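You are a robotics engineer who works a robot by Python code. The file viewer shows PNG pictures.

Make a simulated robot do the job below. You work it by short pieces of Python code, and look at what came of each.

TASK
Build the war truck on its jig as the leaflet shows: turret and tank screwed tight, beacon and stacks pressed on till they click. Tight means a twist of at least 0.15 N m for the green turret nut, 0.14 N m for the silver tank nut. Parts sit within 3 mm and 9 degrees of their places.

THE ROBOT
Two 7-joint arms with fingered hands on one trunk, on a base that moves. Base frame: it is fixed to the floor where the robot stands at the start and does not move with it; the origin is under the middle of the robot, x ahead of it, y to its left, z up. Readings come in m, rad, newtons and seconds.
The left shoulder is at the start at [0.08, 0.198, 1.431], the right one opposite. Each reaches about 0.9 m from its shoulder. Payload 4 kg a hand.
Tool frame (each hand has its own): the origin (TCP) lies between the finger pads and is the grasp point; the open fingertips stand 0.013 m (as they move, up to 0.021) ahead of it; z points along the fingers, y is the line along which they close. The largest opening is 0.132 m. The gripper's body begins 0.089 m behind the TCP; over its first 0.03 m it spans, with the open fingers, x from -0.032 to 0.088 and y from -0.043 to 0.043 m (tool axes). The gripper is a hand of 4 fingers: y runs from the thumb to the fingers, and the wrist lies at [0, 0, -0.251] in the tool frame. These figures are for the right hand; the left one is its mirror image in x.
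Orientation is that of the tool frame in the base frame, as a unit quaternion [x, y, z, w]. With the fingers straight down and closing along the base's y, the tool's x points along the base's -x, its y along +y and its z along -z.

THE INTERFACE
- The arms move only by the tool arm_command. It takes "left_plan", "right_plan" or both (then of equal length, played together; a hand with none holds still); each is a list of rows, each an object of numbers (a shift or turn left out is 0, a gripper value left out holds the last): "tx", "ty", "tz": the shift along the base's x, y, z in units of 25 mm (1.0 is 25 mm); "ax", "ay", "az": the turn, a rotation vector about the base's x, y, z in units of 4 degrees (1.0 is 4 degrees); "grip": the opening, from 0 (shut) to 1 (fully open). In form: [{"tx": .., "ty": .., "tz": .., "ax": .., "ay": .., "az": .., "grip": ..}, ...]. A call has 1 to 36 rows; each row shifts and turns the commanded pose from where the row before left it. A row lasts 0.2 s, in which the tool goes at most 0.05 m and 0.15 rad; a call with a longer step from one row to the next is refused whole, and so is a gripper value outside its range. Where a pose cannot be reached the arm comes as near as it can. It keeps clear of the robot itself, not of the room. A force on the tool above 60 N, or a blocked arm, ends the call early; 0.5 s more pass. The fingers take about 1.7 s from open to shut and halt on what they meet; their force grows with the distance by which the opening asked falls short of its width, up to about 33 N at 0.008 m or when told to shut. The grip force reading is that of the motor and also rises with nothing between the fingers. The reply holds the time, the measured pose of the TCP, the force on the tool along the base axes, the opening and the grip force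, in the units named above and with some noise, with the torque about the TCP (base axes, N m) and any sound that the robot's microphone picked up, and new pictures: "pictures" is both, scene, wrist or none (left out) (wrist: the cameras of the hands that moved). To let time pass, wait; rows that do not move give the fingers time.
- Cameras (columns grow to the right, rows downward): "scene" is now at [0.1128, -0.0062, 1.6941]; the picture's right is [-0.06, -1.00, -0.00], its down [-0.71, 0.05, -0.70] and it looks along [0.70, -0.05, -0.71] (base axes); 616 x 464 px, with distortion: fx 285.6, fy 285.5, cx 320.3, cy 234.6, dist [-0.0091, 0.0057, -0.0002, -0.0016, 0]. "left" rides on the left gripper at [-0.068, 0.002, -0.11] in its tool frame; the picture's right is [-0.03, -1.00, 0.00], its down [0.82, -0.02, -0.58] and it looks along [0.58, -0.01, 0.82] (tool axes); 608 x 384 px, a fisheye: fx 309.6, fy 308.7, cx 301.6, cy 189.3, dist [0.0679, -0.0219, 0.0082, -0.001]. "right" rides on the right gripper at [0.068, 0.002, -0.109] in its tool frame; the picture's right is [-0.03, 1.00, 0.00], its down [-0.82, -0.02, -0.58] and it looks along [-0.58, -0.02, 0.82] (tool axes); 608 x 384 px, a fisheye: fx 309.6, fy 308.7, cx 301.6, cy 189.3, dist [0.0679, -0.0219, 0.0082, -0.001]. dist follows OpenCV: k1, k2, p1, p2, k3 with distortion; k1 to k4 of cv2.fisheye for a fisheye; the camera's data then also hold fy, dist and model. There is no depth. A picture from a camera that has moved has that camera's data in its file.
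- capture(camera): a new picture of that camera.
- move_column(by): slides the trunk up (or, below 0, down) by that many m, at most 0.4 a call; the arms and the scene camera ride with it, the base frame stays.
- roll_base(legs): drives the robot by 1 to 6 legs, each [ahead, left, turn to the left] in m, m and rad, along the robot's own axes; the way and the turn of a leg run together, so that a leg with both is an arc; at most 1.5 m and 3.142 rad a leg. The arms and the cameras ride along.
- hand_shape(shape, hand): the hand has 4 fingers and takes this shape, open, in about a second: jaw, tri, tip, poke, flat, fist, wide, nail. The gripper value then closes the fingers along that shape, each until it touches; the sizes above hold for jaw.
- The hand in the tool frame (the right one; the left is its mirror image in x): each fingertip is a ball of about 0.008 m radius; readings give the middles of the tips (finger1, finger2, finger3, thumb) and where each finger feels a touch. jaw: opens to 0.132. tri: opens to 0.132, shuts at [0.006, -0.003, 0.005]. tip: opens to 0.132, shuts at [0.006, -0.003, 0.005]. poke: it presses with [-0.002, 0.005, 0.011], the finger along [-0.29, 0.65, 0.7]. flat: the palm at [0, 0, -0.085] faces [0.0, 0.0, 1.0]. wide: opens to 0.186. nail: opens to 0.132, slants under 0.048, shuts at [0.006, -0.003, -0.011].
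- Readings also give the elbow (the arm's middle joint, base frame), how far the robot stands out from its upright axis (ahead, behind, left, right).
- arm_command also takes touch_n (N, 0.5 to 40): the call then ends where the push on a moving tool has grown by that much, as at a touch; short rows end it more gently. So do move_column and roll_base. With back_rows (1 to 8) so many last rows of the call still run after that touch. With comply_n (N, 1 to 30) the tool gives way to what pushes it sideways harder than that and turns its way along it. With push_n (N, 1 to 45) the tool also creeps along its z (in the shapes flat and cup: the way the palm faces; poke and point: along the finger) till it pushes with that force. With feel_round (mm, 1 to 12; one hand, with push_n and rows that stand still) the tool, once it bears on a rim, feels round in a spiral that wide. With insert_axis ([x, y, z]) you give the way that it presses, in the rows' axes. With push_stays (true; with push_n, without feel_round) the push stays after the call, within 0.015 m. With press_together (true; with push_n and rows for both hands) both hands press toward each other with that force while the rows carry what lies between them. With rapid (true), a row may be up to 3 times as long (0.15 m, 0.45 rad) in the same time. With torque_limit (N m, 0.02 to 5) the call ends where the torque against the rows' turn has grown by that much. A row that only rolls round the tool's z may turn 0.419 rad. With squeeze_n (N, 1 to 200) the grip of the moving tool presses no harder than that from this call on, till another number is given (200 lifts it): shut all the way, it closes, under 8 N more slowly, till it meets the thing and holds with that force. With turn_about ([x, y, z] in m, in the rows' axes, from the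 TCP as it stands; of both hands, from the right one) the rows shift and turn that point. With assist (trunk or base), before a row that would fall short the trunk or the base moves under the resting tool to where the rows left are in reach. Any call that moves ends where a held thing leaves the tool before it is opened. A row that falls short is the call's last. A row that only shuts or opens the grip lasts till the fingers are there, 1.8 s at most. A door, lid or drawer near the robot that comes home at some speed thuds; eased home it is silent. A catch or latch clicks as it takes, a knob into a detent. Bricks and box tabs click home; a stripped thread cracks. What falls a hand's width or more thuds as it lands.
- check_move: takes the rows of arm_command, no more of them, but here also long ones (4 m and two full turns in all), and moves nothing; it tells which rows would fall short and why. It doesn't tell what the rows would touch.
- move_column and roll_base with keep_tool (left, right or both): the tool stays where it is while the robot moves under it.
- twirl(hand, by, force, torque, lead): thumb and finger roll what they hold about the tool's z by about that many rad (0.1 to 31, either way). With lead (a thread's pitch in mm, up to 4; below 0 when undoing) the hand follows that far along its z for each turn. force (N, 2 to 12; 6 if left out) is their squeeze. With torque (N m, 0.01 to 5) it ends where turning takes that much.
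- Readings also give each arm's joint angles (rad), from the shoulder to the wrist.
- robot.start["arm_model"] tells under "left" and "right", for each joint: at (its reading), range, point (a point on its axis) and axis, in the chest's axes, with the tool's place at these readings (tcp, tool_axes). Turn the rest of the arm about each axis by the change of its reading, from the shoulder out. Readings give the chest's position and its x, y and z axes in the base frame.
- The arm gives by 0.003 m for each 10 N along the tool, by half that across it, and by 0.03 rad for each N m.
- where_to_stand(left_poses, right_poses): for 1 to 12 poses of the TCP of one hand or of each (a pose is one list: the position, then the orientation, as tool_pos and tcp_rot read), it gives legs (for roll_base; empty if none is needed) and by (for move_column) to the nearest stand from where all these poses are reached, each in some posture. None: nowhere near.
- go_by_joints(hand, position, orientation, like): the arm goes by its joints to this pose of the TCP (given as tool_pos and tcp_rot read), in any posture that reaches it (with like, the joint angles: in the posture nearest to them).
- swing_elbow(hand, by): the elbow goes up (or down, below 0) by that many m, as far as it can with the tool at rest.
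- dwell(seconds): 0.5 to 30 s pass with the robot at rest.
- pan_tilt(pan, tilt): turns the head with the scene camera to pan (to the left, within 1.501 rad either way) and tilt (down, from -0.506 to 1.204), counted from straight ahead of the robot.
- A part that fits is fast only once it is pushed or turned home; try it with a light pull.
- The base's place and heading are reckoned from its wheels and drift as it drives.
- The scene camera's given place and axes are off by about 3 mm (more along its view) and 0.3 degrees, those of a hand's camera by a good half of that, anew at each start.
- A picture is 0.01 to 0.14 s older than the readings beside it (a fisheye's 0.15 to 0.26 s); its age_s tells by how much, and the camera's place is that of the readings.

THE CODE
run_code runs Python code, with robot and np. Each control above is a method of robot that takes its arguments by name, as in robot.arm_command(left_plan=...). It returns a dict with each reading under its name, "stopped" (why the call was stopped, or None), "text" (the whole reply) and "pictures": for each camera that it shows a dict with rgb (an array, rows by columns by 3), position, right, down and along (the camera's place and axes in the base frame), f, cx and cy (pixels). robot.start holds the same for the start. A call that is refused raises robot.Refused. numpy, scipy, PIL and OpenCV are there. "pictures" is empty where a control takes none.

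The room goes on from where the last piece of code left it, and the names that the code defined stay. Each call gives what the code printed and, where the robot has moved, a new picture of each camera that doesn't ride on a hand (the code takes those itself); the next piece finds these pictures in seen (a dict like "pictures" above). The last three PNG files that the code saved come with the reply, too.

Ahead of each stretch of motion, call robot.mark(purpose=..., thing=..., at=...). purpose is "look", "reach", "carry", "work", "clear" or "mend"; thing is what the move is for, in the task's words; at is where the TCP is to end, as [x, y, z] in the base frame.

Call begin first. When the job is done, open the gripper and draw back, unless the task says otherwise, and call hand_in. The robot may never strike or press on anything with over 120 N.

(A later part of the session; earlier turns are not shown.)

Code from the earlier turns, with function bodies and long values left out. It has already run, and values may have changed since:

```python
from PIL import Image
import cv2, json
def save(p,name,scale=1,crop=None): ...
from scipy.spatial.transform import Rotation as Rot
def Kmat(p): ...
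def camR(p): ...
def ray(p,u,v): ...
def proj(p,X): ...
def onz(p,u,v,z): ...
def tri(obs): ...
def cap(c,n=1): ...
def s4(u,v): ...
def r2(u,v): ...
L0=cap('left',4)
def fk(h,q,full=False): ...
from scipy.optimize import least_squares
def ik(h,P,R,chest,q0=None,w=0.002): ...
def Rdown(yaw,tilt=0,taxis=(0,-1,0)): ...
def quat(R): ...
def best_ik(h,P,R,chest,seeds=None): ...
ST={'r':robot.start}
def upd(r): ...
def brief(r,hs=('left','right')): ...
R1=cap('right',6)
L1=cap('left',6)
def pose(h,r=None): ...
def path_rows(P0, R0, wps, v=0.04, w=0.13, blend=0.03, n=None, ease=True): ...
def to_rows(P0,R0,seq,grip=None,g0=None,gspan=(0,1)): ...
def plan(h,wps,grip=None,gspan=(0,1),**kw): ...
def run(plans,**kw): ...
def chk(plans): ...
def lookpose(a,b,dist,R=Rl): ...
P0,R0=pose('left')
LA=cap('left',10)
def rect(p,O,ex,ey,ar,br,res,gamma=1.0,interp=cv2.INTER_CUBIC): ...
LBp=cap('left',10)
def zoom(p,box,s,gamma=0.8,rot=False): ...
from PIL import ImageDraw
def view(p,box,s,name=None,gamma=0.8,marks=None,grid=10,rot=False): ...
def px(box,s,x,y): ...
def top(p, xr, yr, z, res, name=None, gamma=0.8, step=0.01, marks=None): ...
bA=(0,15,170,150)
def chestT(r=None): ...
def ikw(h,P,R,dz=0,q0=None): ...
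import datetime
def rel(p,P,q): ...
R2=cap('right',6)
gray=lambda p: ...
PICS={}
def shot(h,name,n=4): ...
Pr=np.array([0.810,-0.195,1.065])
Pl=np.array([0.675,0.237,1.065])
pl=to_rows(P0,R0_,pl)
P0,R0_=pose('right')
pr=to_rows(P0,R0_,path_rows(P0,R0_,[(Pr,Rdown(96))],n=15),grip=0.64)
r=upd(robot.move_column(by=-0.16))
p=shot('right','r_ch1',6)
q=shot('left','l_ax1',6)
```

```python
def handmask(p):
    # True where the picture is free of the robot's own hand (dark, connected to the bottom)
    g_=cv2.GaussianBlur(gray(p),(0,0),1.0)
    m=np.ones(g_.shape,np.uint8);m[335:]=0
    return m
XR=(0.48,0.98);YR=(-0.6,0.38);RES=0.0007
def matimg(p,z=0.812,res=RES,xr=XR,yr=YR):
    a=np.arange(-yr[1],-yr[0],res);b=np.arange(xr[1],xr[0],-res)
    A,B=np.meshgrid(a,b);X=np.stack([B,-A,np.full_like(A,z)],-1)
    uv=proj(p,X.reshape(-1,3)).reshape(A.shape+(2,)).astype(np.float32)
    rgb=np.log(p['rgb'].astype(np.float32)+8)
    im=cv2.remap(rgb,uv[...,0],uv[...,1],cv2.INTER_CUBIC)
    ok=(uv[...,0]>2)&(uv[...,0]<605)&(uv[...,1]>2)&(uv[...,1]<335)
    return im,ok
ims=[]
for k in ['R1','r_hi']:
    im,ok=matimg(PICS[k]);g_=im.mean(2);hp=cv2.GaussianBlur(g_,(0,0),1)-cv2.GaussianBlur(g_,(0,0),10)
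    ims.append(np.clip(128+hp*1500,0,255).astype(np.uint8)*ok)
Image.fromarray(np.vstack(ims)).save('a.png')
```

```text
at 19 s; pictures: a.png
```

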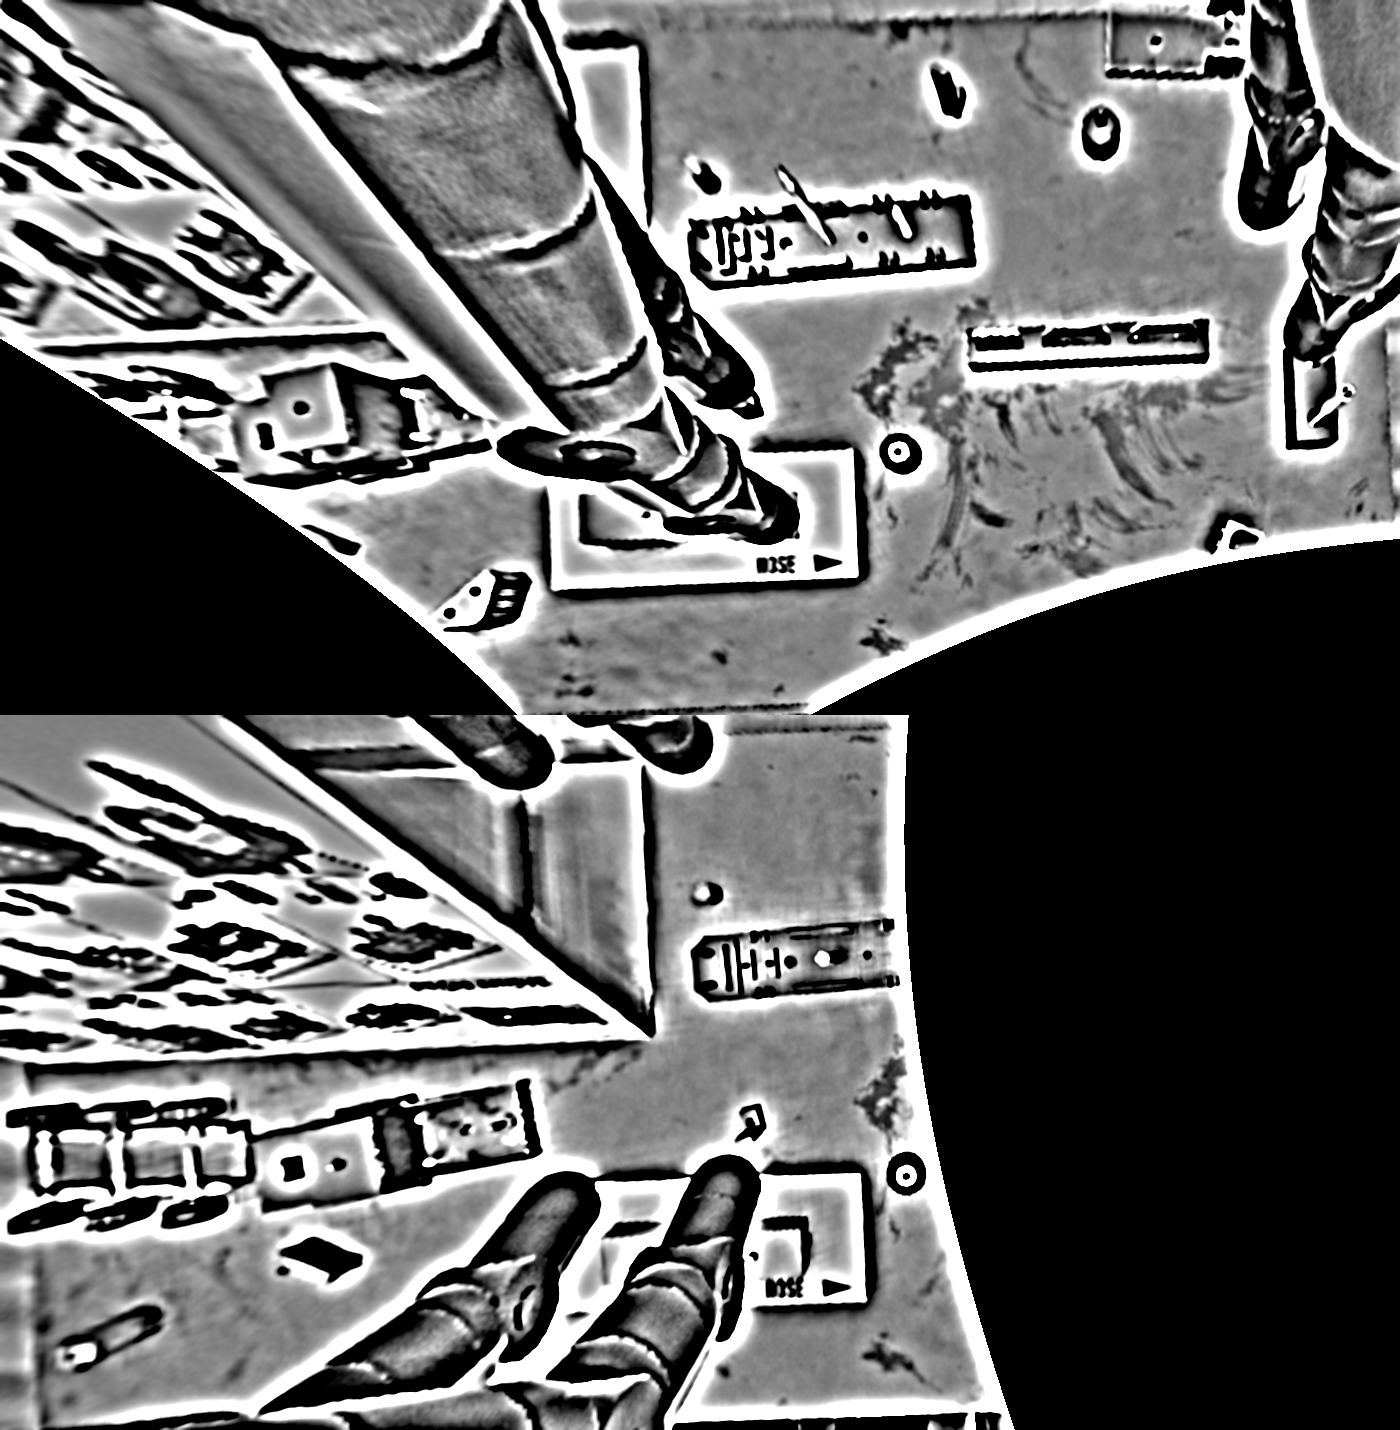

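```python
def patch(p,X,rad,res,ex=np.array([0,-1.,0]),ey=np.array([1.,0,0])):
    n=int(round(rad/res));a=np.arange(-n,n+1)*res
    A,B=np.meshgrid(a,-a);W=X+A[...,None]*ex+B[...,None]*ey
    uv=proj(p,W.reshape(-1,3)).reshape(A.shape+(2,)).astype(np.float32)
    H,Wd=p['rgb'].shape[:2]
    ok=(uv[...,0].min()>1)&(uv[...,0].max()<Wd-2)&(uv[...,1].min()>1)&(uv[...,1].max()<(340 if H==384 else H-2))
    if 'log' not in p: p['log']=np.log(p['rgb'].astype(np.float32)+8)
    return cv2.remap(p['log'],uv[...,0],uv[...,1],cv2.INTER_CUBIC),ok
def hp(im,s1=1.2,s2=9):
    g_=im.mean(2)*1.0+1.0*(im[...,0]-im[...,2])*-1.0
    return cv2.GaussianBlur(g_,(0,0),s1)-cv2.GaussianBlur(g_,(0,0),s2)
def ncc(a,b):
    c=cv2.matchTemplate(b.astype(np.float32),a.astype(np.float32),cv2.TM_CCOEFF_NORMED)
    j,i=np.unravel_index(c.argmax(),c.shape)
    if min(i,j)==0 or i==c.shape[1]-1 or j==c.shape[0]-1: return 0,0,0,0
    dx=0.5*(c[j,i-1]-c[j,i+1])/(c[j,i-1]-2*c[j,i]+c[j,i+1]);dy=0.5*(c[j-1,i]-c[j+1,i])/(c[j-1,i]-2*c[j,i]+c[j+1,i])
    Hs=np.array([[c[j,i-1]-2*c[j,i]+c[j,i+1],(c[j+1,i+1]+c[j-1,i-1]-c[j+1,i-1]-c[j-1,i+1])/4],[0,c[j-1,i]-2*c[j,i]+c[j+1,i]]]);Hs[1,0]=Hs[0,1]
    g_=np.array([c[j,i+1]-c[j,i-1],c[j+1,i]-c[j-1,i]])/2
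    dx,dy=np.clip(-np.linalg.solve(Hs,g_),-1,1)
    return c[j,i],i+dx-(c.shape[1]-1)/2,j+dy-(c.shape[0]-1)/2,np.linalg.eigvalsh(-Hs).min()
ZM=0.812
FE={}   # name -> dict(X,obs,plane)
def matclean(im,m):
    g_=im.mean(2)[m:-m,m:-m]; return g_.max()-g_.min()<0.45 and np.exp(g_.mean())>75
def matfeatures(keys,step=0.02):
    res=0.0007;rad=0.0126;srch=0.0056;m=int(round(srch/res))
    for x in np.arange(0.5,0.96,step):
        for y in np.arange(-0.58,0.36,step):
            X=np.array([x,y,ZM]);c=[]
            for k in keys:
                p=PICS[k];d=X-p['position']
                if d@p['along']<0.05 or -d[2]/np.linalg.norm(d)<0.45: continue
                im,ok=patch(p,X,rad+srch,res)
                if ok and matclean(im,m//2):
                    h_=hp(im)
                    if h_[m:-m,m:-m].std()>0.008: c.append((np.linalg.norm(d),k,h_))
            if len(c)<2: continue
            c.sort(key=lambda t:t[0]);best={}
            for ref in c[:3]:
                obs={ref[1]:proj(PICS[ref[1]],X)[0]}
                for _,k,h_ in c:
                    if k==ref[1]: continue
                    s,dx,dy,ev=ncc(ref[2][m:-m,m:-m],h_)
                    if s>0.85 and ev>0.012: obs[k]=proj(PICS[k],X+np.array([-dy*res,-dx*res,0]))[0]
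                if len(obs)>len(best): best=obs
            if len(best)>1: FE['m%.3f_%.3f'%(x,y)]=dict(X=X,obs=best,mat=True)
keys=['R1','L1','LA','r_hi','l_hi','r_ch1','l_ax1']
matfeatures(keys)
from collections import Counter
print(len(FE),Counter(k for f in FE.values() for k in f['obs']))
for n,f in list(FE.items())[::2]:
    print(n,{k:((onz(PICS[k],*uv,ZM)-f['X'])[:2]*1000).round(1).tolist() for k,uv in f['obs'].items()})
```

```text
93 Counter({'L1': 67, 'R1': 65, 'l_hi': 46, 'r_hi': 22, 'r_ch1': 18, 'l_ax1': 5})
m0.500_-0.040 {'L1': [-0.0, -0.0], 'R1': [-1.5, -1.7], 'l_hi': [0.1, -4.0]}
m0.500_0.000 {'L1': [-0.0, -0.0], 'R1': [-1.3, -1.1], 'l_hi': [0.2, -3.2]}
m0.500_0.160 {'L1': [-0.0, -0.0], 'l_hi': [-0.3, -2.7]}
m0.500_0.200 {'l_hi': [0.0, 0.0], 'L1': [0.3, 3.0]}
m0.500_0.280 {'l_ax1': [0.0, -0.0], 'l_hi': [-3.5, 0.0]}
m0.520_-0.220 {'L1': [-0.0, 0.0], 'r_hi': [-0.6, -4.1]}
m0.520_-0.120 {'L1': [-0.0, 0.0], 'r_ch1': [-1.3, -3.6], 'R1': [-1.2, -2.2], 'l_hi': [-0.3, -4.0]}
m0.520_-0.020 {'L1': [-0.0, 0.0], 'R1': [-2.1, -1.1], 'l_hi': [-0.7, -3.2]}
m0.520_0.160 {'L1': [-0.0, -0.0], 'l_hi': [-0.2, -2.8]}
m0.520_0.200 {'l_hi': [0.0, 0.0], 'L1': [-0.0, 2.7]}
m0.540_-0.220 {'R1': [-0.0, 0.0], 'L1': [1.2, 3.2], 'r_hi': [0.7, -1.6]}
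m0.540_-0.020 {'L1': [-0.0, 0.0], 'R1': [-1.3, -1.2]}
m0.540_0.100 {'L1': [-0.0, 0.0], 'l_hi': [-0.3, -3.1]}
m0.540_0.140 {'L1': [-0.0, 0.0], 'l_hi': [0.0, -2.9]}
m0.540_0.200 {'l_hi': [0.0, 0.0], 'L1': [0.1, 2.9]}
m0.560_-0.260 {'R1': [-0.0, 0.0], 'r_hi': [0.2, -1.4]}
m0.560_0.100 {'L1': [-0.0, 0.0], 'l_hi': [-0.2, -2.9]}
m0.580_0.080 {'l_ax1': [0.0, -0.0], 'l_hi': [-3.2, -1.3]}
m0.600_-0.360 {'R1': [-0.0, 0.0], 'L1': [0.7, 3.7]}
m0.600_-0.320 {'L1': [-0.0, -0.0], 'R1': [-0.6, -3.3], 'l_hi': [-0.4, -2.5]}
m0.600_-0.280 {'L1': [-0.0, -0.0], 'r_ch1': [-1.4, -5.2], 'R1': [-0.8, -3.1], 'l_hi': [-1.1, -3.8]}
m0.620_-0.560 {'R1': [0.0, 0.0], 'L1': [0.6, 4.1]}
m0.620_-0.420 {'R1': [-0.0, 0.0], 'L1': [0.3, 4.1]}
m0.620_-0.360 {'L1': [-0.0, -0.0], 'R1': [-1.0, -3.5], 'l_hi': [0.2, -4.0]}
m0.620_-0.260 {'r_ch1': [0.0, 0.0], 'R1': [-0.2, 1.5], 'r_hi': [1.0, -0.1]}
m0.640_-0.380 {'l_hi': [0.0, 0.1], 'L1': [-1.0, 4.1]}
m0.660_-0.460 {'R1': [-0.0, 0.0], 'L1': [0.3, 3.8]}
m0.660_-0.340 {'R1': [-0.0, 0.0], 'L1': [0.1, 3.1]}
m0.660_-0.300 {'R1': [-0.0, 0.0], 'L1': [0.5, 3.3]}
m0.680_-0.400 {'R1': [-0.0, 0.0], 'L1': [0.4, 3.3]}
m0.680_-0.360 {'R1': [-0.0, 0.0], 'L1': [0.8, 3.6]}
m0.680_-0.300 {'R1': [-0.0, 0.0], 'L1': [0.3, 3.4]}
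m0.700_-0.460 {'R1': [-0.0, 0.0], 'L1': [-0.3, 3.8]}
m0.700_-0.420 {'R1': [-0.0, 0.0], 'L1': [-0.4, 3.4]}
m0.700_-0.380 {'R1': [-0.0, 0.0], 'L1': [0.4, 3.4]}
m0.700_-0.340 {'R1': [-0.0, 0.0], 'L1': [0.1, 2.9]}
m0.700_-0.300 {'R1': [-0.0, 0.0], 'L1': [0.3, 3.2]}
m0.700_-0.260 {'R1': [-0.0, 0.0], 'L1': [0.2, 2.6], 'l_hi': [0.9, -1.1]}
m0.700_-0.220 {'r_ch1': [0.0, 0.0], 'r_hi': [0.2, -0.4], 'R1': [-1.3, 1.1], 'l_hi': [-0.6, 0.8]}
m0.720_-0.260 {'l_hi': [0.0, 0.1], 'R1': [-1.2, 1.3]}
m0.720_-0.220 {'r_ch1': [0.0, 0.0], 'r_hi': [0.2, -0.4], 'R1': [-1.6, 1.1], 'l_hi': [-0.7, 1.1]}
m0.720_-0.040 {'r_ch1': [0.0, 0.0], 'l_ax1': [0.5, 2.3], 'r_hi': [0.5, -0.8], 'l_hi': [-1.2, 0.1]}
m0.740_-0.260 {'R1': [-0.0, 0.0], 'l_hi': [0.9, -0.2]}
m0.740_-0.220 {'R1': [-0.1, -0.0], 'r_hi': [1.4, -1.2]}
m0.760_-0.240 {'r_hi': [-0.0, -0.0], 'R1': [-2.0, 1.4], 'l_hi': [-0.4, 2.1]}
m0.920_-0.220 {'r_ch1': [-0.0, 0.0], 'r_hi': [-0.3, -0.5], 'R1': [-4.6, -0.1]}
m0.940_-0.220 {'r_ch1': [-0.0, 0.0], 'r_hi': [-0.1, -0.4], 'R1': [-4.4, 0.2]}
at 19 s; pictures: none, as the robot has not moved
```

```python
from scipy.sparse import lil_matrix
MOUNT={'left':np.zeros(6),'right':np.zeros(6)}
def given(p):
    if 'g' not in p:
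        U,_,Vt=np.linalg.svd(camR(p));p['g']=(np.array(p['position']).copy(),U@Vt)
    return p['g']
def setcam(p,C,R):
    p['position']=C;p['right'],p['down'],p['along']=R[:,0],R[:,1],R[:,2]
def campose(p,m,d):
    C,R=given(p)
    return C+R@m[:3]+d[:3], Rot.from_rotvec(d[3:]).as_matrix()@R@Rot.from_rotvec(m[3:]).as_matrix()
def BA(keys,feats,sp=0.0008,sr=0.0015,fixmount=False,verbose=True,fitK=False):
    global ZM
    names=[n for n,f in feats.items() if sum(k in keys for k in f['obs'])>=2]
    nk=len(keys);o=13+6*nk
    x0=np.r_[MOUNT['left'],MOUNT['right'],ZM,np.concatenate([PICS[k].get('d',np.zeros(6)) for k in keys]),np.concatenate([feats[n]['X'] for n in names])]
    M0=x0[:12].copy()
    idx={k:np.array([i for i,n in enumerate(names) if k in feats[n]['obs']],int) for k in keys}
    uv={k:np.array([feats[names[i]]['obs'][k] for i in idx[k]]).reshape(-1,2) for k in keys}
    sg={k:np.array([feats[names[i]].get('s',0.35) for i in idx[k]])[:,None] for k in keys}
    mat=np.array([i for i,n in enumerate(names) if feats[n].get('mat')],int)
    def f(x):
        Xs=x[o:].reshape(-1,3);out=[]
        for j,k in enumerate(keys):
            p=PICS[k];m=x[0:6] if p['hand']=='left' else x[6:12];d=x[13+6*j:19+6*j]
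            q=dict(p);setcam(q,*campose(p,m,d));given(p)
            e=(proj(q,Xs[idx[k]])-uv[k])/sg[k] if len(idx[k]) else np.zeros((0,2))
            n_=np.linalg.norm(e,axis=1,keepdims=True);e=e*np.sqrt(4*np.log1p(n_**2/4+1e-12))/np.sqrt(n_**2+4e-12)
            out+=[e.ravel(),d[:3]/sp,d[3:]/sr]
        out.append((Xs[mat,2]-x[12])/0.0001)
        out.append((x[:12]-M0)/1e-6 if fixmount else x[:12]/np.tile([.0015]*3+[.0025]*3,2))
        return np.concatenate(out)
    for k in keys: given(PICS[k])
    n=len(f(x0));S=lil_matrix((n,len(x0)),dtype=int);r_=0
    for j,k in enumerate(keys):
        mo=0 if PICS[k]['hand']=='left' else 6
        for i in idx[k]:
            S[r_:r_+2,mo:mo+6]=1;S[r_:r_+2,13+6*j:19+6*j]=1;S[r_:r_+2,o+3*i:o+3*i+3]=1;r_+=2
        S[r_:r_+6,13+6*j:19+6*j]=1;r_+=6
    for i in mat: S[r_,o+3*i+2]=1;S[r_,12]=1;r_+=1
    for i in range(12): S[r_+i,i]=1
    from scipy.optimize._numdiff import approx_derivative,group_columns
    S=S.tocsr();grp=group_columns(S);x=x0.copy();lam=1e-6
    for it in range(25):
        e=f(x);J=approx_derivative(f,x,method='2-point',abs_step=1e-7,f0=e,sparsity=(S,grp));H=(J.T@J).toarray();g_=J.T@e
        while True:
            dx=-np.linalg.solve(H+lam*np.diag(np.diag(H))+1e-3*np.eye(len(x)),g_)
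            if (f(x+dx)**2).sum()<=(e**2).sum() or lam>1: break
            lam*=10
        x+=dx;lam=max(lam/10,1e-9)
        if np.abs(dx).max()<2e-6: break
    MOUNT['left'],MOUNT['right'],ZM=x[:6].copy(),x[6:12].copy(),x[12]
    for i,nm in enumerate(names): feats[nm]['X']=x[o+3*i:o+3*i+3].copy()
    sd=np.sqrt(np.diag(np.linalg.inv(H+1e-3*np.eye(len(x)))))
    for j,k in enumerate(keys):
        p=PICS[k];p['d']=x[13+6*j:19+6*j].copy();setcam(p,*campose(p,MOUNT[p['hand']],p['d']))
        e=np.linalg.norm(proj(p,x[o:].reshape(-1,3)[idx[k]])-uv[k],axis=1) if len(idx[k]) else np.zeros(1)
        if verbose: print(k,len(idx[k]),'med %.2f max %.2f'%(np.median(e),e.max()),(p['d']*1000).round(1))
    print('mount L',(MOUNT['left']*1000).round(1),'sd',(sd[:6]*1000).round(1),'\nmount R',(MOUNT['right']*1000).round(1),'sd',(sd[6:12]*1000).round(1),'ZM %.4f +- %.4f'%(ZM,sd[12]))
def addf(name,key,uv,s=0.5,X=None):
    f=FE.setdefault(name,dict(obs={},s=s));f['obs'][key]=np.array(uv,float)
    if len(f['obs'])>1: f['X']=tri([(PICS[k],*v) for k,v in f['obs'].items()])[0]
    elif X is not None: f['X']=np.array(X,float)
bL=(270,0,510,115);bR=(360,55,600,190)
for n,a,b in [('j_nose_near',(1022,626),(497,86)),('j_nose_far',(1209,241),(309,515)),('j_rear_near',(44,279),(1235,436)),('wheelhole',(1320,320),(171,457)),('blk_rear_near',(308,207),(1112,531)),('blk_rear_far',(363,37),(1040,653))]:
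    addf(n,'L1',px(bL,6,*a));addf(n,'R1',px(bR,6,*b))
bR=(290,195,450,280)
for n,a,b in [('c_hole_s',(416,431),(607,319)),('c_hole_l',(720,361),(924,365)),('c_rear_far',(172,629),(104,350))]:
    addf(n,'LA',px(bA,8,*a));addf(n,'R1',px(bR,9,*b))
BA(keys,FE)
b1=(245,0,355,215)
im1=view(PICS['r_ch1'],b1,6.5,None,0.6);im2=view(PICS['r_hi'],(265,0,335,137),10.2,None,0.6)
W=Image.new('RGB',(im1.width+im2.width,im1.height));W.paste(im1,(0,0));W.paste(im2,(im1.width,0));W.save('a.png')
```

```text
R1 74 med 0.08 max 0.37 [ 0.2  0.5  0.4  0.6 -1.  -0.2]
L1 73 med 0.11 max 0.34 [-0.  -0.6  0.1 -0.1  0.8  0.3]
LA 3 med 0.02 max 0.30 [-0.4 -0.  -0.4  0.4  0.6 -0.5]
r_hi 22 med 0.09 max 0.39 [ 0.2 -0.3 -0.2  0.2 -0.2  0.6]
l_hi 46 med 0.11 max 0.43 [ 0.6 -0.1 -0.2  0.3 -0.9 -0.1]
r_ch1 18 med 0.08 max 0.27 [ 0.2  0.1 -0.4  0.3 -0.8 -0.9]
l_ax1 5 med 0.10 max 0.19 [-0.8  0.3  0.7 -0.1  0.8  0.1]
mount L [ 1.6 -0.8 -2.4  0.1 -0.1  1. ] sd [0.8 1.  0.9 1.3 1.4 1.5] 
mount R [ 0.  -0.1  0.8 -4.6 -2.6 -0.1] sd [0.9 0.9 1.  1.2 1.4 1.5] ZM 0.8122 +- 0.0013
at 19 s; pictures: a.png
```

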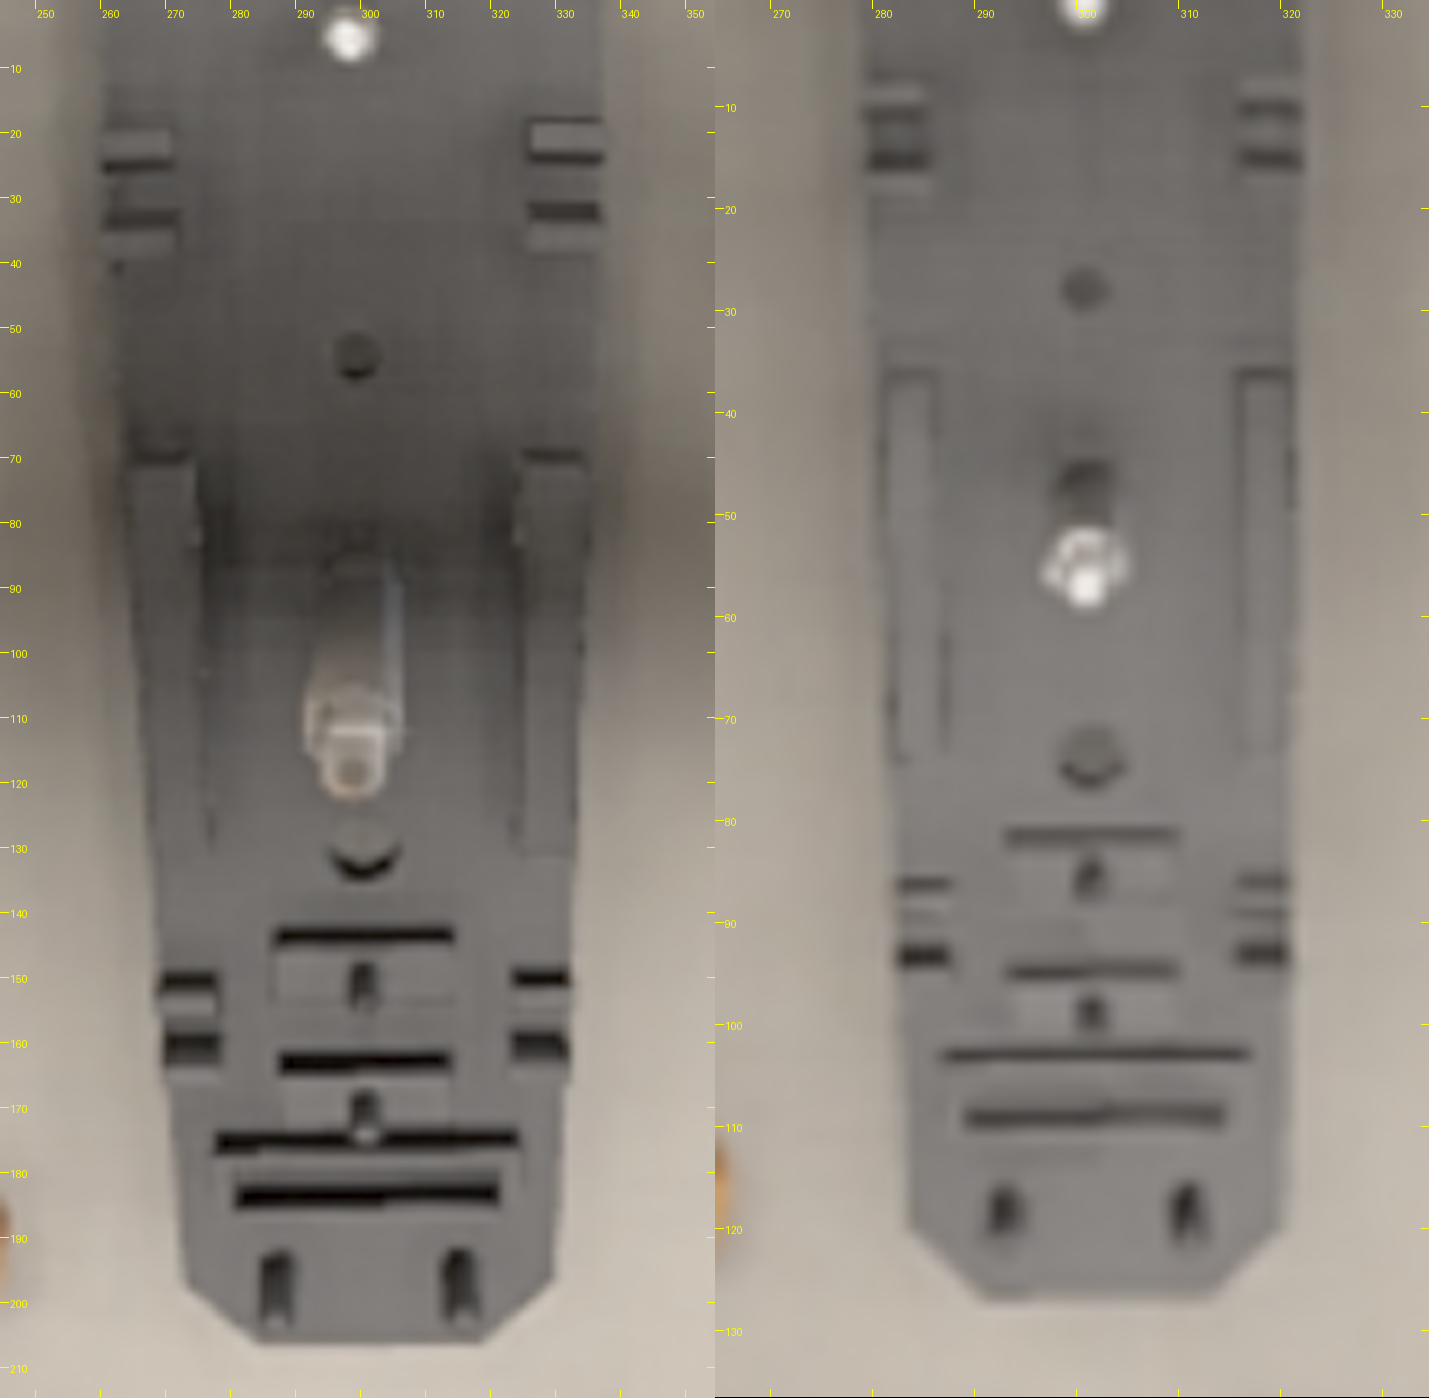

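```python
b2=(265,0,335,137)
for n,a,b in [('c_hole_s',(356,356),(369,289)),('c_hole_l',(364,850),(376,757)),('c_post',(353,772),(371,587)),('c_nose_f',(257,1343),(265,1300)),('c_nose_n',(485,1342),(500,1298)),('c_side_f',(185,1283),(193,1228)),('c_side_n',(555,1279),(567,1226))]:
    addf(n,'r_ch1',px(b1,6.5,*a));addf(n,'r_hi',px(b2,10.2,*b))
addf('c_stud','r_ch1',px(b1,6.5,349,40))
for n,a,b in [('c_post',(357,700),(807,575)),('c_stud',(202,572),(428,382)),('c_nose_n',(1165,165),(1315,352)),('c_side_n',(1055,117),(1283,302)),('c_nose_f',(1247,355),(1250,468)),('c_side_f',(1207,433),None)]:
    addf(n,'LA',px(bA,8,*a))
    if b: addf(n,'R1',px(bR,9,*b))
BA(keys,FE)
for n,f in FE.items():
    if not f.get('mat'): print(n,f['X'],{k:float(np.linalg.norm(proj(PICS[k],f['X'])[0]-v).round(1)) for k,v in f['obs'].items()})
```

```text
R1 79 med 0.09 max 1.56 [ 0.1  0.7  0.4  0.6 -1.1  0. ]
L1 73 med 0.10 max 0.34 [-0.2 -0.8 -0.2 -0.3  0.9  0.5]
LA 9 med 0.25 max 1.78 [-0.7 -0.4  0.2 -0.3  0.4 -1.1]
r_hi 29 med 0.12 max 0.36 [ 0.3 -0.3 -0.3  0.3 -0.1  0.6]
l_hi 46 med 0.10 max 0.45 [ 0.7  0.1 -0.3  0.5 -1.2  0. ]
r_ch1 26 med 0.10 max 0.39 [ 0.3  0.2 -0.4  0.2 -0.7 -0.8]
l_ax1 5 med 0.11 max 0.19 [-0.7  0.5  0.5  0.1  0.6  0.1]
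mount L [ 1.4 -0.8 -2.9  0.3 -0.2  0.2] sd [0.7 0.9 0.9 1.3 1.4 1.4] 
mount R [-0.3  0.1  1.1 -4.7 -1.8 -0.4] sd [0.8 0.9 1.  1.2 1.4 1.5] ZM 0.8122 +- 0.0013
j_nose_near [ 0.5783 -0.2251  0.8216] {'L1': 0.1, 'R1': 0.1}
j_nose_far [ 0.6653 -0.2209  0.8219] {'L1': 0.1, 'R1': 0.1}
j_rear_near [ 0.5701 -0.0183  0.8221] {'L1': 0.0, 'R1': 0.0}
wheelhole [ 0.6633 -0.2518  0.822 ] {'L1': 0.2, 'R1': 0.1}
blk_rear_near [ 0.6002 -0.0569  0.8398] {'L1': 0.2, 'R1': 0.2}
blk_rear_far [ 0.6307 -0.055   0.84  ] {'L1': 0.2, 'R1': 0.2}
c_hole_s [ 0.8133 -0.2255  0.8182] {'LA': 0.1, 'R1': 0.3, 'r_ch1': 0.1, 'r_hi': 0.1}
c_hole_l [ 0.8085 -0.1728  0.8183] {'LA': 0.0, 'R1': 0.2, 'r_ch1': 0.1, 'r_hi': 0.1}
c_rear_far [ 0.8429 -0.2976  0.8175] {'LA': 0.3, 'R1': 0.4}
c_post [ 0.8112 -0.2022  0.8678] {'r_ch1': 0.2, 'r_hi': 0.2, 'LA': 0.2, 'R1': 0.4}
c_nose_f [ 0.8166 -0.1038  0.8171] {'r_ch1': 0.2, 'r_hi': 0.3, 'LA': 1.8, 'R1': 0.2}
c_nose_n [ 0.7884 -0.1062  0.8171] {'r_ch1': 0.3, 'r_hi': 0.1, 'LA': 0.3, 'R1': 1.2}
c_side_f [ 0.8261 -0.1128  0.8176] {'r_ch1': 0.0, 'r_hi': 0.2, 'LA': 0.2}
c_side_n [ 0.7809 -0.1167  0.8172] {'r_ch1': 0.4, 'r_hi': 0.3, 'LA': 0.3, 'R1': 1.6}
c_stud [ 0.8161 -0.2561  0.8368] {'r_ch1': 0.3, 'LA': 0.6, 'R1': 0.5}
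at 19 s; pictures: none, as the robot has not moved
```

```python
del FE['c_nose_f']['obs']['LA'],FE['c_nose_n']['obs']['R1'],FE['c_side_n']['obs']['R1']
BA(keys,FE,verbose=False)
class Fr:
    def __init__(s,O,yaw=None,R=None):
        s.O=np.array(O,float);s.R=Rot.from_euler('z',yaw,degrees=True).as_matrix() if R is None else R
    def w(s,*X):
        X=np.array(X[0] if len(X)==1 else X,float);return s.O+(X/1000)@s.R.T
    def l(s,X): return ((np.array(X)-s.O)@s.R)*1000
    @property
    def yaw(s): return np.degrees(np.arctan2(s.R[1,0],s.R[0,0]))
pts=np.array([FE[n]['X'] for n in ['c_stud','c_hole_s','c_post','c_hole_l']]+[(FE['c_nose_f']['X']+FE['c_nose_n']['X'])/2,(FE['c_side_f']['X']+FE['c_side_n']['X'])/2])
k_=np.polyfit(pts[:,1],pts[:,0],1);yawc=np.degrees(np.arctan2(1,k_[0]));yp=FE['c_post']['X'][1]
C0=Fr([np.polyval(k_,yp),yp,0.8177],yawc);print(C0.O,C0.yaw)
for n in FE:
    if n.startswith('c_'): print(n,C0.l(FE[n]['X']).round(1))
def topf(p,F,ur,vr,w,res=0.12,gamma=0.6,step=10,marks=None,norm=False):
    a=rect(p,F.w(0,0,w),F.R[:,0],F.R[:,1],np.array(ur)/1000,np.array(vr)/1000,res/1000,gamma)
    if norm:
        lo,hi=np.percentile(a,[0.5,norm]);a=np.clip((a-lo)/(hi-lo)*255,0,255).astype(np.uint8)
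    im=Image.fromarray(a);d=ImageDraw.Draw(im)
    for u in np.arange(np.ceil(ur[0]/step)*step,ur[1],step):
        x=(u-ur[0])/res;d.line([(x,0),(x,8)],fill=(255,255,0));d.text((x+2,8),'%d'%u,fill=(255,255,0));d.line([(x,im.height-8),(x,im.height)],fill=(255,255,0))
    for v in np.arange(np.ceil(vr[0]/step)*step,vr[1],step):
        y=(vr[1]-v)/res;d.line([(0,y),(8,y)],fill=(255,255,0));d.text((10,y-5),'%d'%v,fill=(255,255,0));d.line([(im.width-8,y),(im.width,y)],fill=(255,255,0))
    for m in (marks or []):
        xy=[((X[0]-ur[0])/res,(vr[1]-X[1])/res) for X in np.atleast_2d(m[0])]
        if len(m)>2: d.line(xy,fill=m[1],width=1)
        else:
            for x,y in xy: d.line([(x-5,y),(x+5,y)],fill=m[1]);d.line([(x,y-5),(x,y+5)],fill=m[1])
    return im
def stack(ims,name,vert=True):
    if vert:
        W=Image.new('RGB',(max(i.width for i in ims),sum(i.height for i in ims)));y=0
        for i in ims: W.paste(i,(0,y));y+=i.height
    else:
        W=Image.new('RGB',(sum(i.width for i in ims),max(i.height for i in ims)));x=0
        for i in ims: W.paste(i,(x,0));x+=i.width
    if name: W.save(name)
    return W
stack([topf(PICS[k],C0,(-100,100),(-27,27),5,0.135,norm=75) for k in ['r_ch1','LA','R1']],'a.png')
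```

```text
mount L [ 1.4 -0.9 -2.9  0.2 -0.2  0.2] sd [0.7 0.9 0.9 1.3 1.4 1.4] 
mount R [-0.2  0.1  1.  -4.7 -2.1 -0.5] sd [0.9 0.9 1.  1.2 1.4 1.5] ZM 0.8122 +- 0.0013
[ 0.8113 -0.2022  0.8177] 95.12267319279835
c_hole_s [-23.4  -0.    0.3]
c_hole_l [29.5  0.1  0.5]
c_rear_far [-97.9 -23.1  -0.4]
c_post [ 0.  0. 50.]
c_nose_f [ 98.  -14.4  -1. ]
c_nose_n [97.9 14.3 -0.7]
c_side_f [ 87.8 -22.7  -0.2]
c_side_n [88.1 22.7 -0.6]
c_stud [-54.1  -0.1  19. ]
at 19 s; pictures: a.png
```

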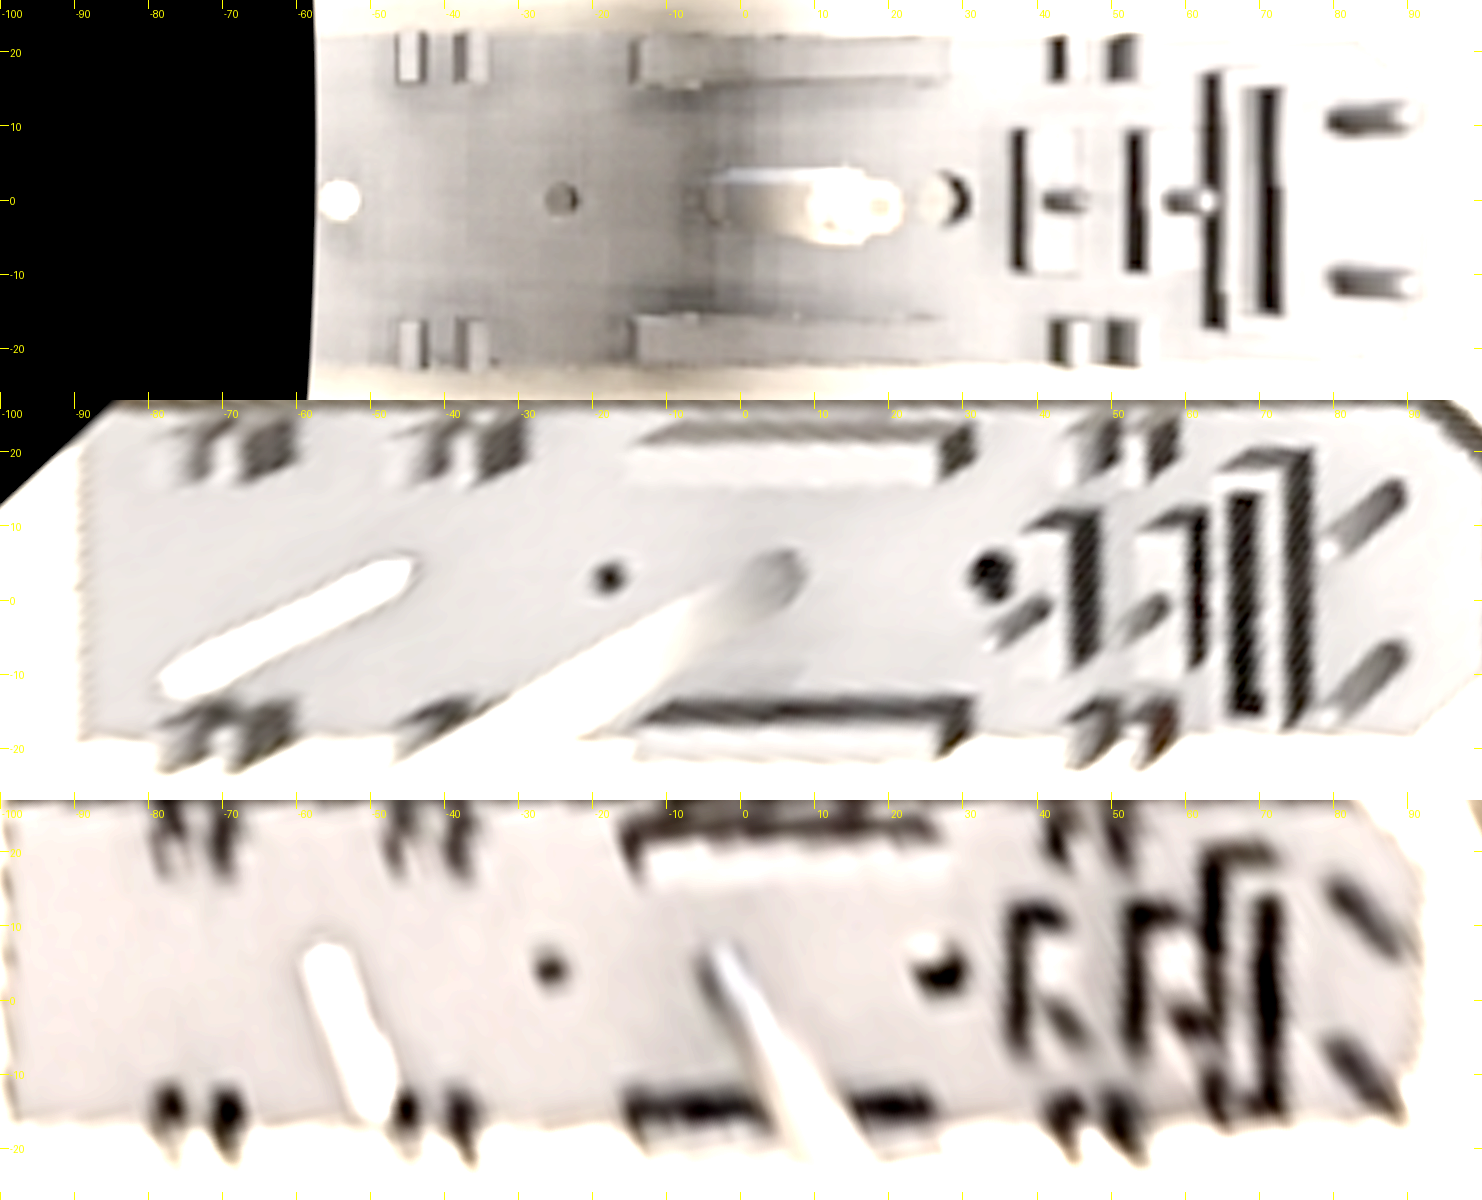

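```python
print(ST['r']['right_fingertips'])
G=C0.w(7,0,0);yaw=C0.yaw
robot.mark(purpose='reach',thing='chassis',at=[float(G[0]),float(G[1]),0.826])
r=run({'right':plan('right',[((G[0],G[1],0.88),Rdown(yaw)),((G[0],G[1],0.838),None)],grip=0.066/0.132,v=0.025)});brief(r,['right'])
print(r['right_fingertips'],G)
p=shot('right','r_ch2',4)
setcam(p,*campose(p,MOUNT['right'],np.zeros(6)))
outline=np.array([[-98,-22.7,0],[88,-22.7,0],[98,-14.3,0],[98,14.3,0],[88,22.7,0],[-98,22.7,0],[-98,-22.7,0]])
def dense(L,n=12): L=np.array(L,float);return np.vstack([np.linspace(L[i],L[i+1],n) for i in range(len(L)-1)])
def tipsw(h,r=None):
    r=r or ST['r'];P,R=pose(h,r);return P+np.array(r[h+'_fingertips'])@R.T
view(p,(100,0,500,300),3.5,'a.png',0.6,[(C0.w(dense(outline)),(0,255,0),1),(tipsw('right'),(255,0,0)),(C0.w([[-23.4,0,0],[29.5,0,0],[0,0,50]]),(0,255,255))],grid=20)
```

```text
[[0.0179, 0.0496, 0.0045], [-0.0179, 0.0503, 0.0047], [-0.0181, -0.0502, 0.0057], [0.0173, -0.0499, 0.0055]]
t 20.5 stopped: None
right pos [ 0.813  -0.1946  0.8393] yaw 95.1 z [ 0.003  0.006 -1.   ] F [-0.3, 0.0, -0.3] M [0.01, 0.02, -0.01] w 0.0647 gf 0.0 q [0.017, 0.194, 0.761, 0.899, 0.873, -2.34, -2.058]
[[0.0179, 0.0403, 0.005], [-0.0178, 0.0403, 0.006], [-0.018, -0.0397, 0.005], [0.0171, -0.0414, 0.005]] [ 0.8107 -0.1952  0.8177]
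r_ch2 cam in tool [ 0.0689  0.0043 -0.1088] [-0.4782 -0.4892  1.5405]
at 20 s; pictures: scene, a.png
```

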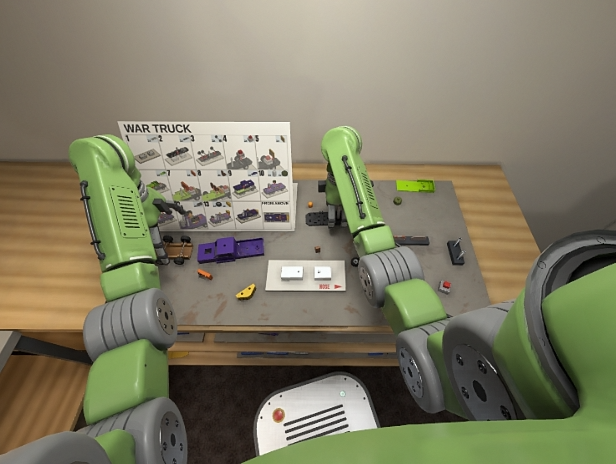

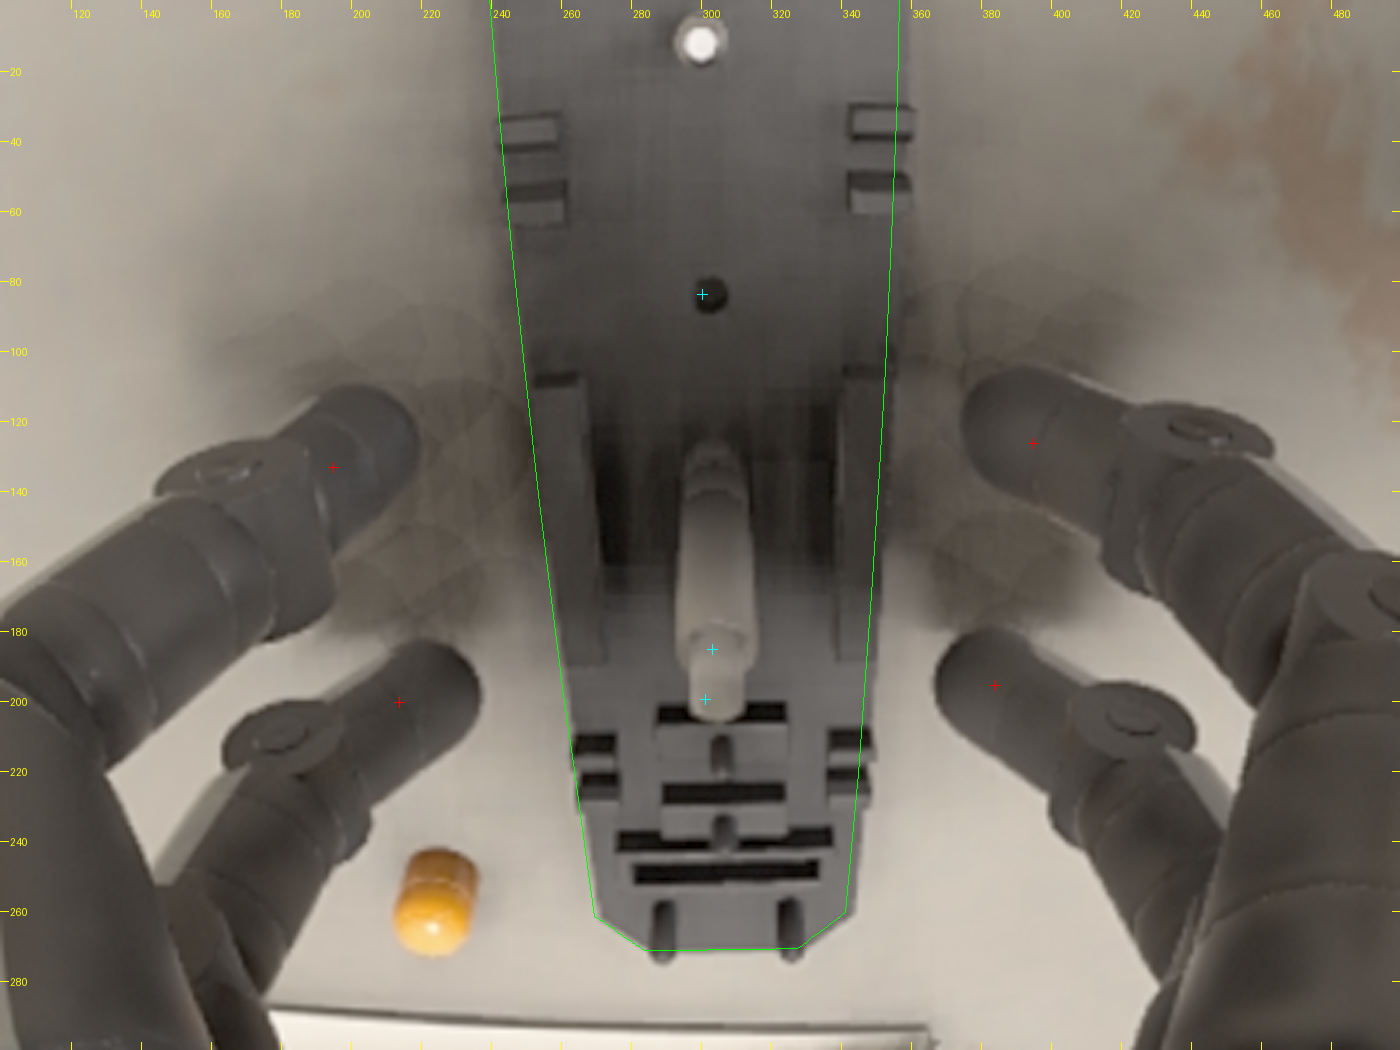

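```python
for i in range(3):
    r=upd(robot.dwell(seconds=0.5))
    p=robot.capture(camera='right')['pictures']['right'];P,R=pose('right');q=robot.capture(camera='left')['pictures']['left'];Pl,Rl_=pose('left')
    print(r['time'],P,r['right_tcp_rot'],'cam',p['position'],R.T@(p['position']-P),'|',Pl,q['position'],Rl_.T@(q['position']-Pl),r['chest position'])
    a=gray(PICS['r_ch2'])[180:290,200:360];b=gray(p)[180:290,200:360]
    W=np.eye(2,3,dtype=np.float32);cc,W=cv2.findTransformECC(a,b,W,cv2.MOTION_TRANSLATION);print('   shift',W[:,2])
print(given(PICS['r_ch2'])[0])
```

```text
21.0 [ 0.8129 -0.1947  0.8394] [0.738, -0.675, -0.001, -0.003] cam [ 0.8145 -0.2643  0.9478] [ 0.0689  0.0043 -0.1088] | [0.6772 0.2365 0.9032] [0.6743 0.3049 1.0132] [-0.0681  0.0001 -0.1102] [0.2024, -0.1815, 1.2729]
   shift [-0.2949 -0.78  ]
21.5 [ 0.8129 -0.1947  0.8394] [0.738, -0.675, -0.001, -0.003] cam [ 0.8145 -0.2643  0.9478] [ 0.0689  0.0043 -0.1088] | [0.6778 0.2364 0.9037] [0.6732 0.3061 1.0134] [-0.0695  0.0017 -0.1099] [0.2024, -0.1815, 1.2729]
   shift [-0.3575 -0.7243]
22.0 [ 0.8129 -0.1947  0.8394] [0.738, -0.675, -0.001, -0.003] cam [ 0.8145 -0.2643  0.9478] [ 0.0689  0.0043 -0.1088] | [0.6777 0.2364 0.9037] [0.6732 0.3062 1.0134] [-0.0696  0.0016 -0.1099] [0.2024, -0.1815, 1.2729]
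   shift [-0.3525 -0.7213]
[ 0.8146 -0.2642  0.9477]
at 22 s; pictures: scene
```

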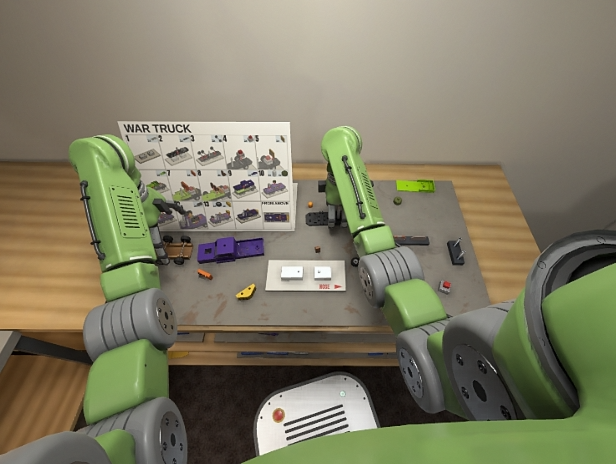

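```python
from scipy.ndimage import map_coordinates
p=shot('right','r_ch2',4)
TC={'right':(np.array([0.068,0.002,-0.109]),Rot.from_rotvec([-0.4768,-0.4903,1.541]).as_matrix()),'left':(np.array([-0.0682,0.0018,-0.1098]),Rot.from_rotvec([-0.4785,0.4894,-1.541]).as_matrix())}
def camtool(h,m=None):
    m=MOUNT[h] if m is None else m;C,R=TC[h];return C+R@m[:3],R@Rot.from_rotvec(m[3:]).as_matrix()
def toolcam(p,h,m=None):
    q=dict(p);setcam(q,*camtool(h,m));return q
def ballfit(p,h,c):
    q=toolcam(p,h);g_=np.log(gray(p)+8)
    d=c-q['position'];D=np.linalg.norm(d);d/=D;e1=np.array([0,-np.sign(c[1]),0.]);e1-=d*(e1@d);e1/=np.linalg.norm(e1);e2=np.cross(d,e1)
    if e2@q['down']>0: e2=-e2
    rays=[]
    for a in np.radians(np.arange(-40,105,6)):
        rr=np.arange(0.005,0.012,0.0001);pts=c+rr[:,None]*(np.cos(a)*e1+np.sin(a)*e2);uv=proj(q,pts)
        v=map_coordinates(g_,[uv[:,1],uv[:,0]],order=3,mode='nearest');dv=np.gradient(v);i=dv.argmax()
        if 0<i<len(rr)-1 and dv[i]>0.012: rays.append((pts[i]-q['position'])/np.linalg.norm(pts[i]-q['position']))
    rays=np.array(rays)
    if len(rays)<12: return None
    def f(x):
        dd=d+x[0]*e1+x[1]*e2;dd/=np.linalg.norm(dd);return (np.arccos(rays@dd)*D-x[2])/0.0001
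    s=least_squares(f,[0,0,0.008],loss='soft_l1');dd=d+s.x[0]*e1+s.x[1]*e2;dd/=np.linalg.norm(dd)
    return (q['position']+dd*D-c)*1000,s.x[2]*1000,np.abs(s.fun).mean()*0.1,proj(q,q['position']+dd*D)[0]
for k in ['r_hi','r_ch1','r_ch2','l_hi','l_ax1']:
    p=PICS[k];hw=np.abs(p['tips'][:,1]).mean()
    for t in p['tips']:
        c=np.array([0.018*np.sign(t[0]),hw*np.sign(t[1]),0.005]);b=ballfit(p,p['hand'],c)
        if b: print(k,c,'off',b[0].round(1),'rad %.1f res %.2f'%b[1:3],'reading-nom',((t-c)*1000).round(1))
```

```text
r_ch2 cam in tool [ 0.0689  0.0043 -0.1088] [-0.4778 -0.4896  1.5404]
r_hi [0.018 0.05  0.005] off [ 0.6 -0.5  0.4] rad 7.8 res 0.07 reading-nom [-0.1 -0.4 -0.5]
r_hi [-0.018  0.05   0.005] off [ 0.  -0.7  0.3] rad 7.7 res 0.13 reading-nom [ 0.1  0.3 -0.3]
r_hi [-0.018 -0.05   0.005] off [ 0.2 -1.2 -0.4] rad 7.8 res 0.10 reading-nom [-0.1 -0.2  0.7]
r_hi [ 0.018 -0.05   0.005] off [ 0.5 -0.8 -0.1] rad 7.6 res 0.08 reading-nom [-0.7  0.1  0.5]
r_ch1 [0.018 0.05  0.005] off [ 0.6 -0.5  0.5] rad 7.7 res 0.08 reading-nom [-0.1 -0.4 -0.5]
r_ch1 [-0.018  0.05   0.005] off [ 0.  -0.5  0.2] rad 7.7 res 0.11 reading-nom [ 0.1  0.3 -0.3]
r_ch1 [-0.018 -0.05   0.005] off [ 0.2 -1.  -0.3] rad 7.6 res 0.08 reading-nom [-0.1 -0.2  0.7]
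r_ch1 [ 0.018 -0.05   0.005] off [ 0.5 -0.9 -0.2] rad 7.7 res 0.10 reading-nom [-0.7  0.1  0.5]
r_ch2 [0.018  0.0412 0.005 ] off [ 0.4 -1.6  0.7] rad 7.5 res 0.10 reading-nom [ 0.6 -0.3  0.6]
r_ch2 [-0.018   0.0412  0.005 ] off [-0.1 -1.5  0.4] rad 7.6 res 0.10 reading-nom [0.1 0.3 0. ]
r_ch2 [-0.018  -0.0412  0.005 ] off [ 0.1 -0.3 -0.1] rad 7.7 res 0.11 reading-nom [-0.5  0.3  0.5]
r_ch2 [ 0.018  -0.0412  0.005 ] off [ 0.5 -0.4  0. ] rad 7.5 res 0.07 reading-nom [-0.9 -0.2  0. ]
l_hi [-0.018   0.0739  0.005 ] off [ 0.6  0.1 -0.3] rad 7.7 res 0.19 reading-nom [-0.9  0.5  0.4]
l_hi [0.018  0.0739 0.005 ] off [ 1.7  0.4 -1.6] rad 8.6 res 0.50 reading-nom [-0.1  0.5 -0.3]
l_hi [ 0.018  -0.0739  0.005 ] off [ 0.7 -0.4 -0.8] rad 7.8 res 0.57 reading-nom [-0.5  0.7  0. ]
l_hi [-0.018  -0.0739  0.005 ] off [ 0.  -0.4 -0.3] rad 7.9 res 0.68 reading-nom [0.1 0.2 0.5]
l_ax1 [-0.018   0.0739  0.005 ] off [ 0.6  0.2 -0.4] rad 7.8 res 0.05 reading-nom [-0.9  0.5  0.4]
l_ax1 [0.018  0.0739 0.005 ] off [ 1.1  0.  -0.9] rad 7.7 res 0.11 reading-nom [-0.1  0.5 -0.3]
l_ax1 [ 0.018  -0.0739  0.005 ] off [ 0.8 -0.4 -0.9] rad 7.9 res 0.11 reading-nom [-0.5  0.7  0. ]
l_ax1 [-0.018  -0.0739  0.005 ] off [ 0.2 -0.6 -0.4] rad 8.0 res 0.13 reading-nom [0.1 0.2 0.5]
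at 22 s; pictures: none, as the robot has not moved
```

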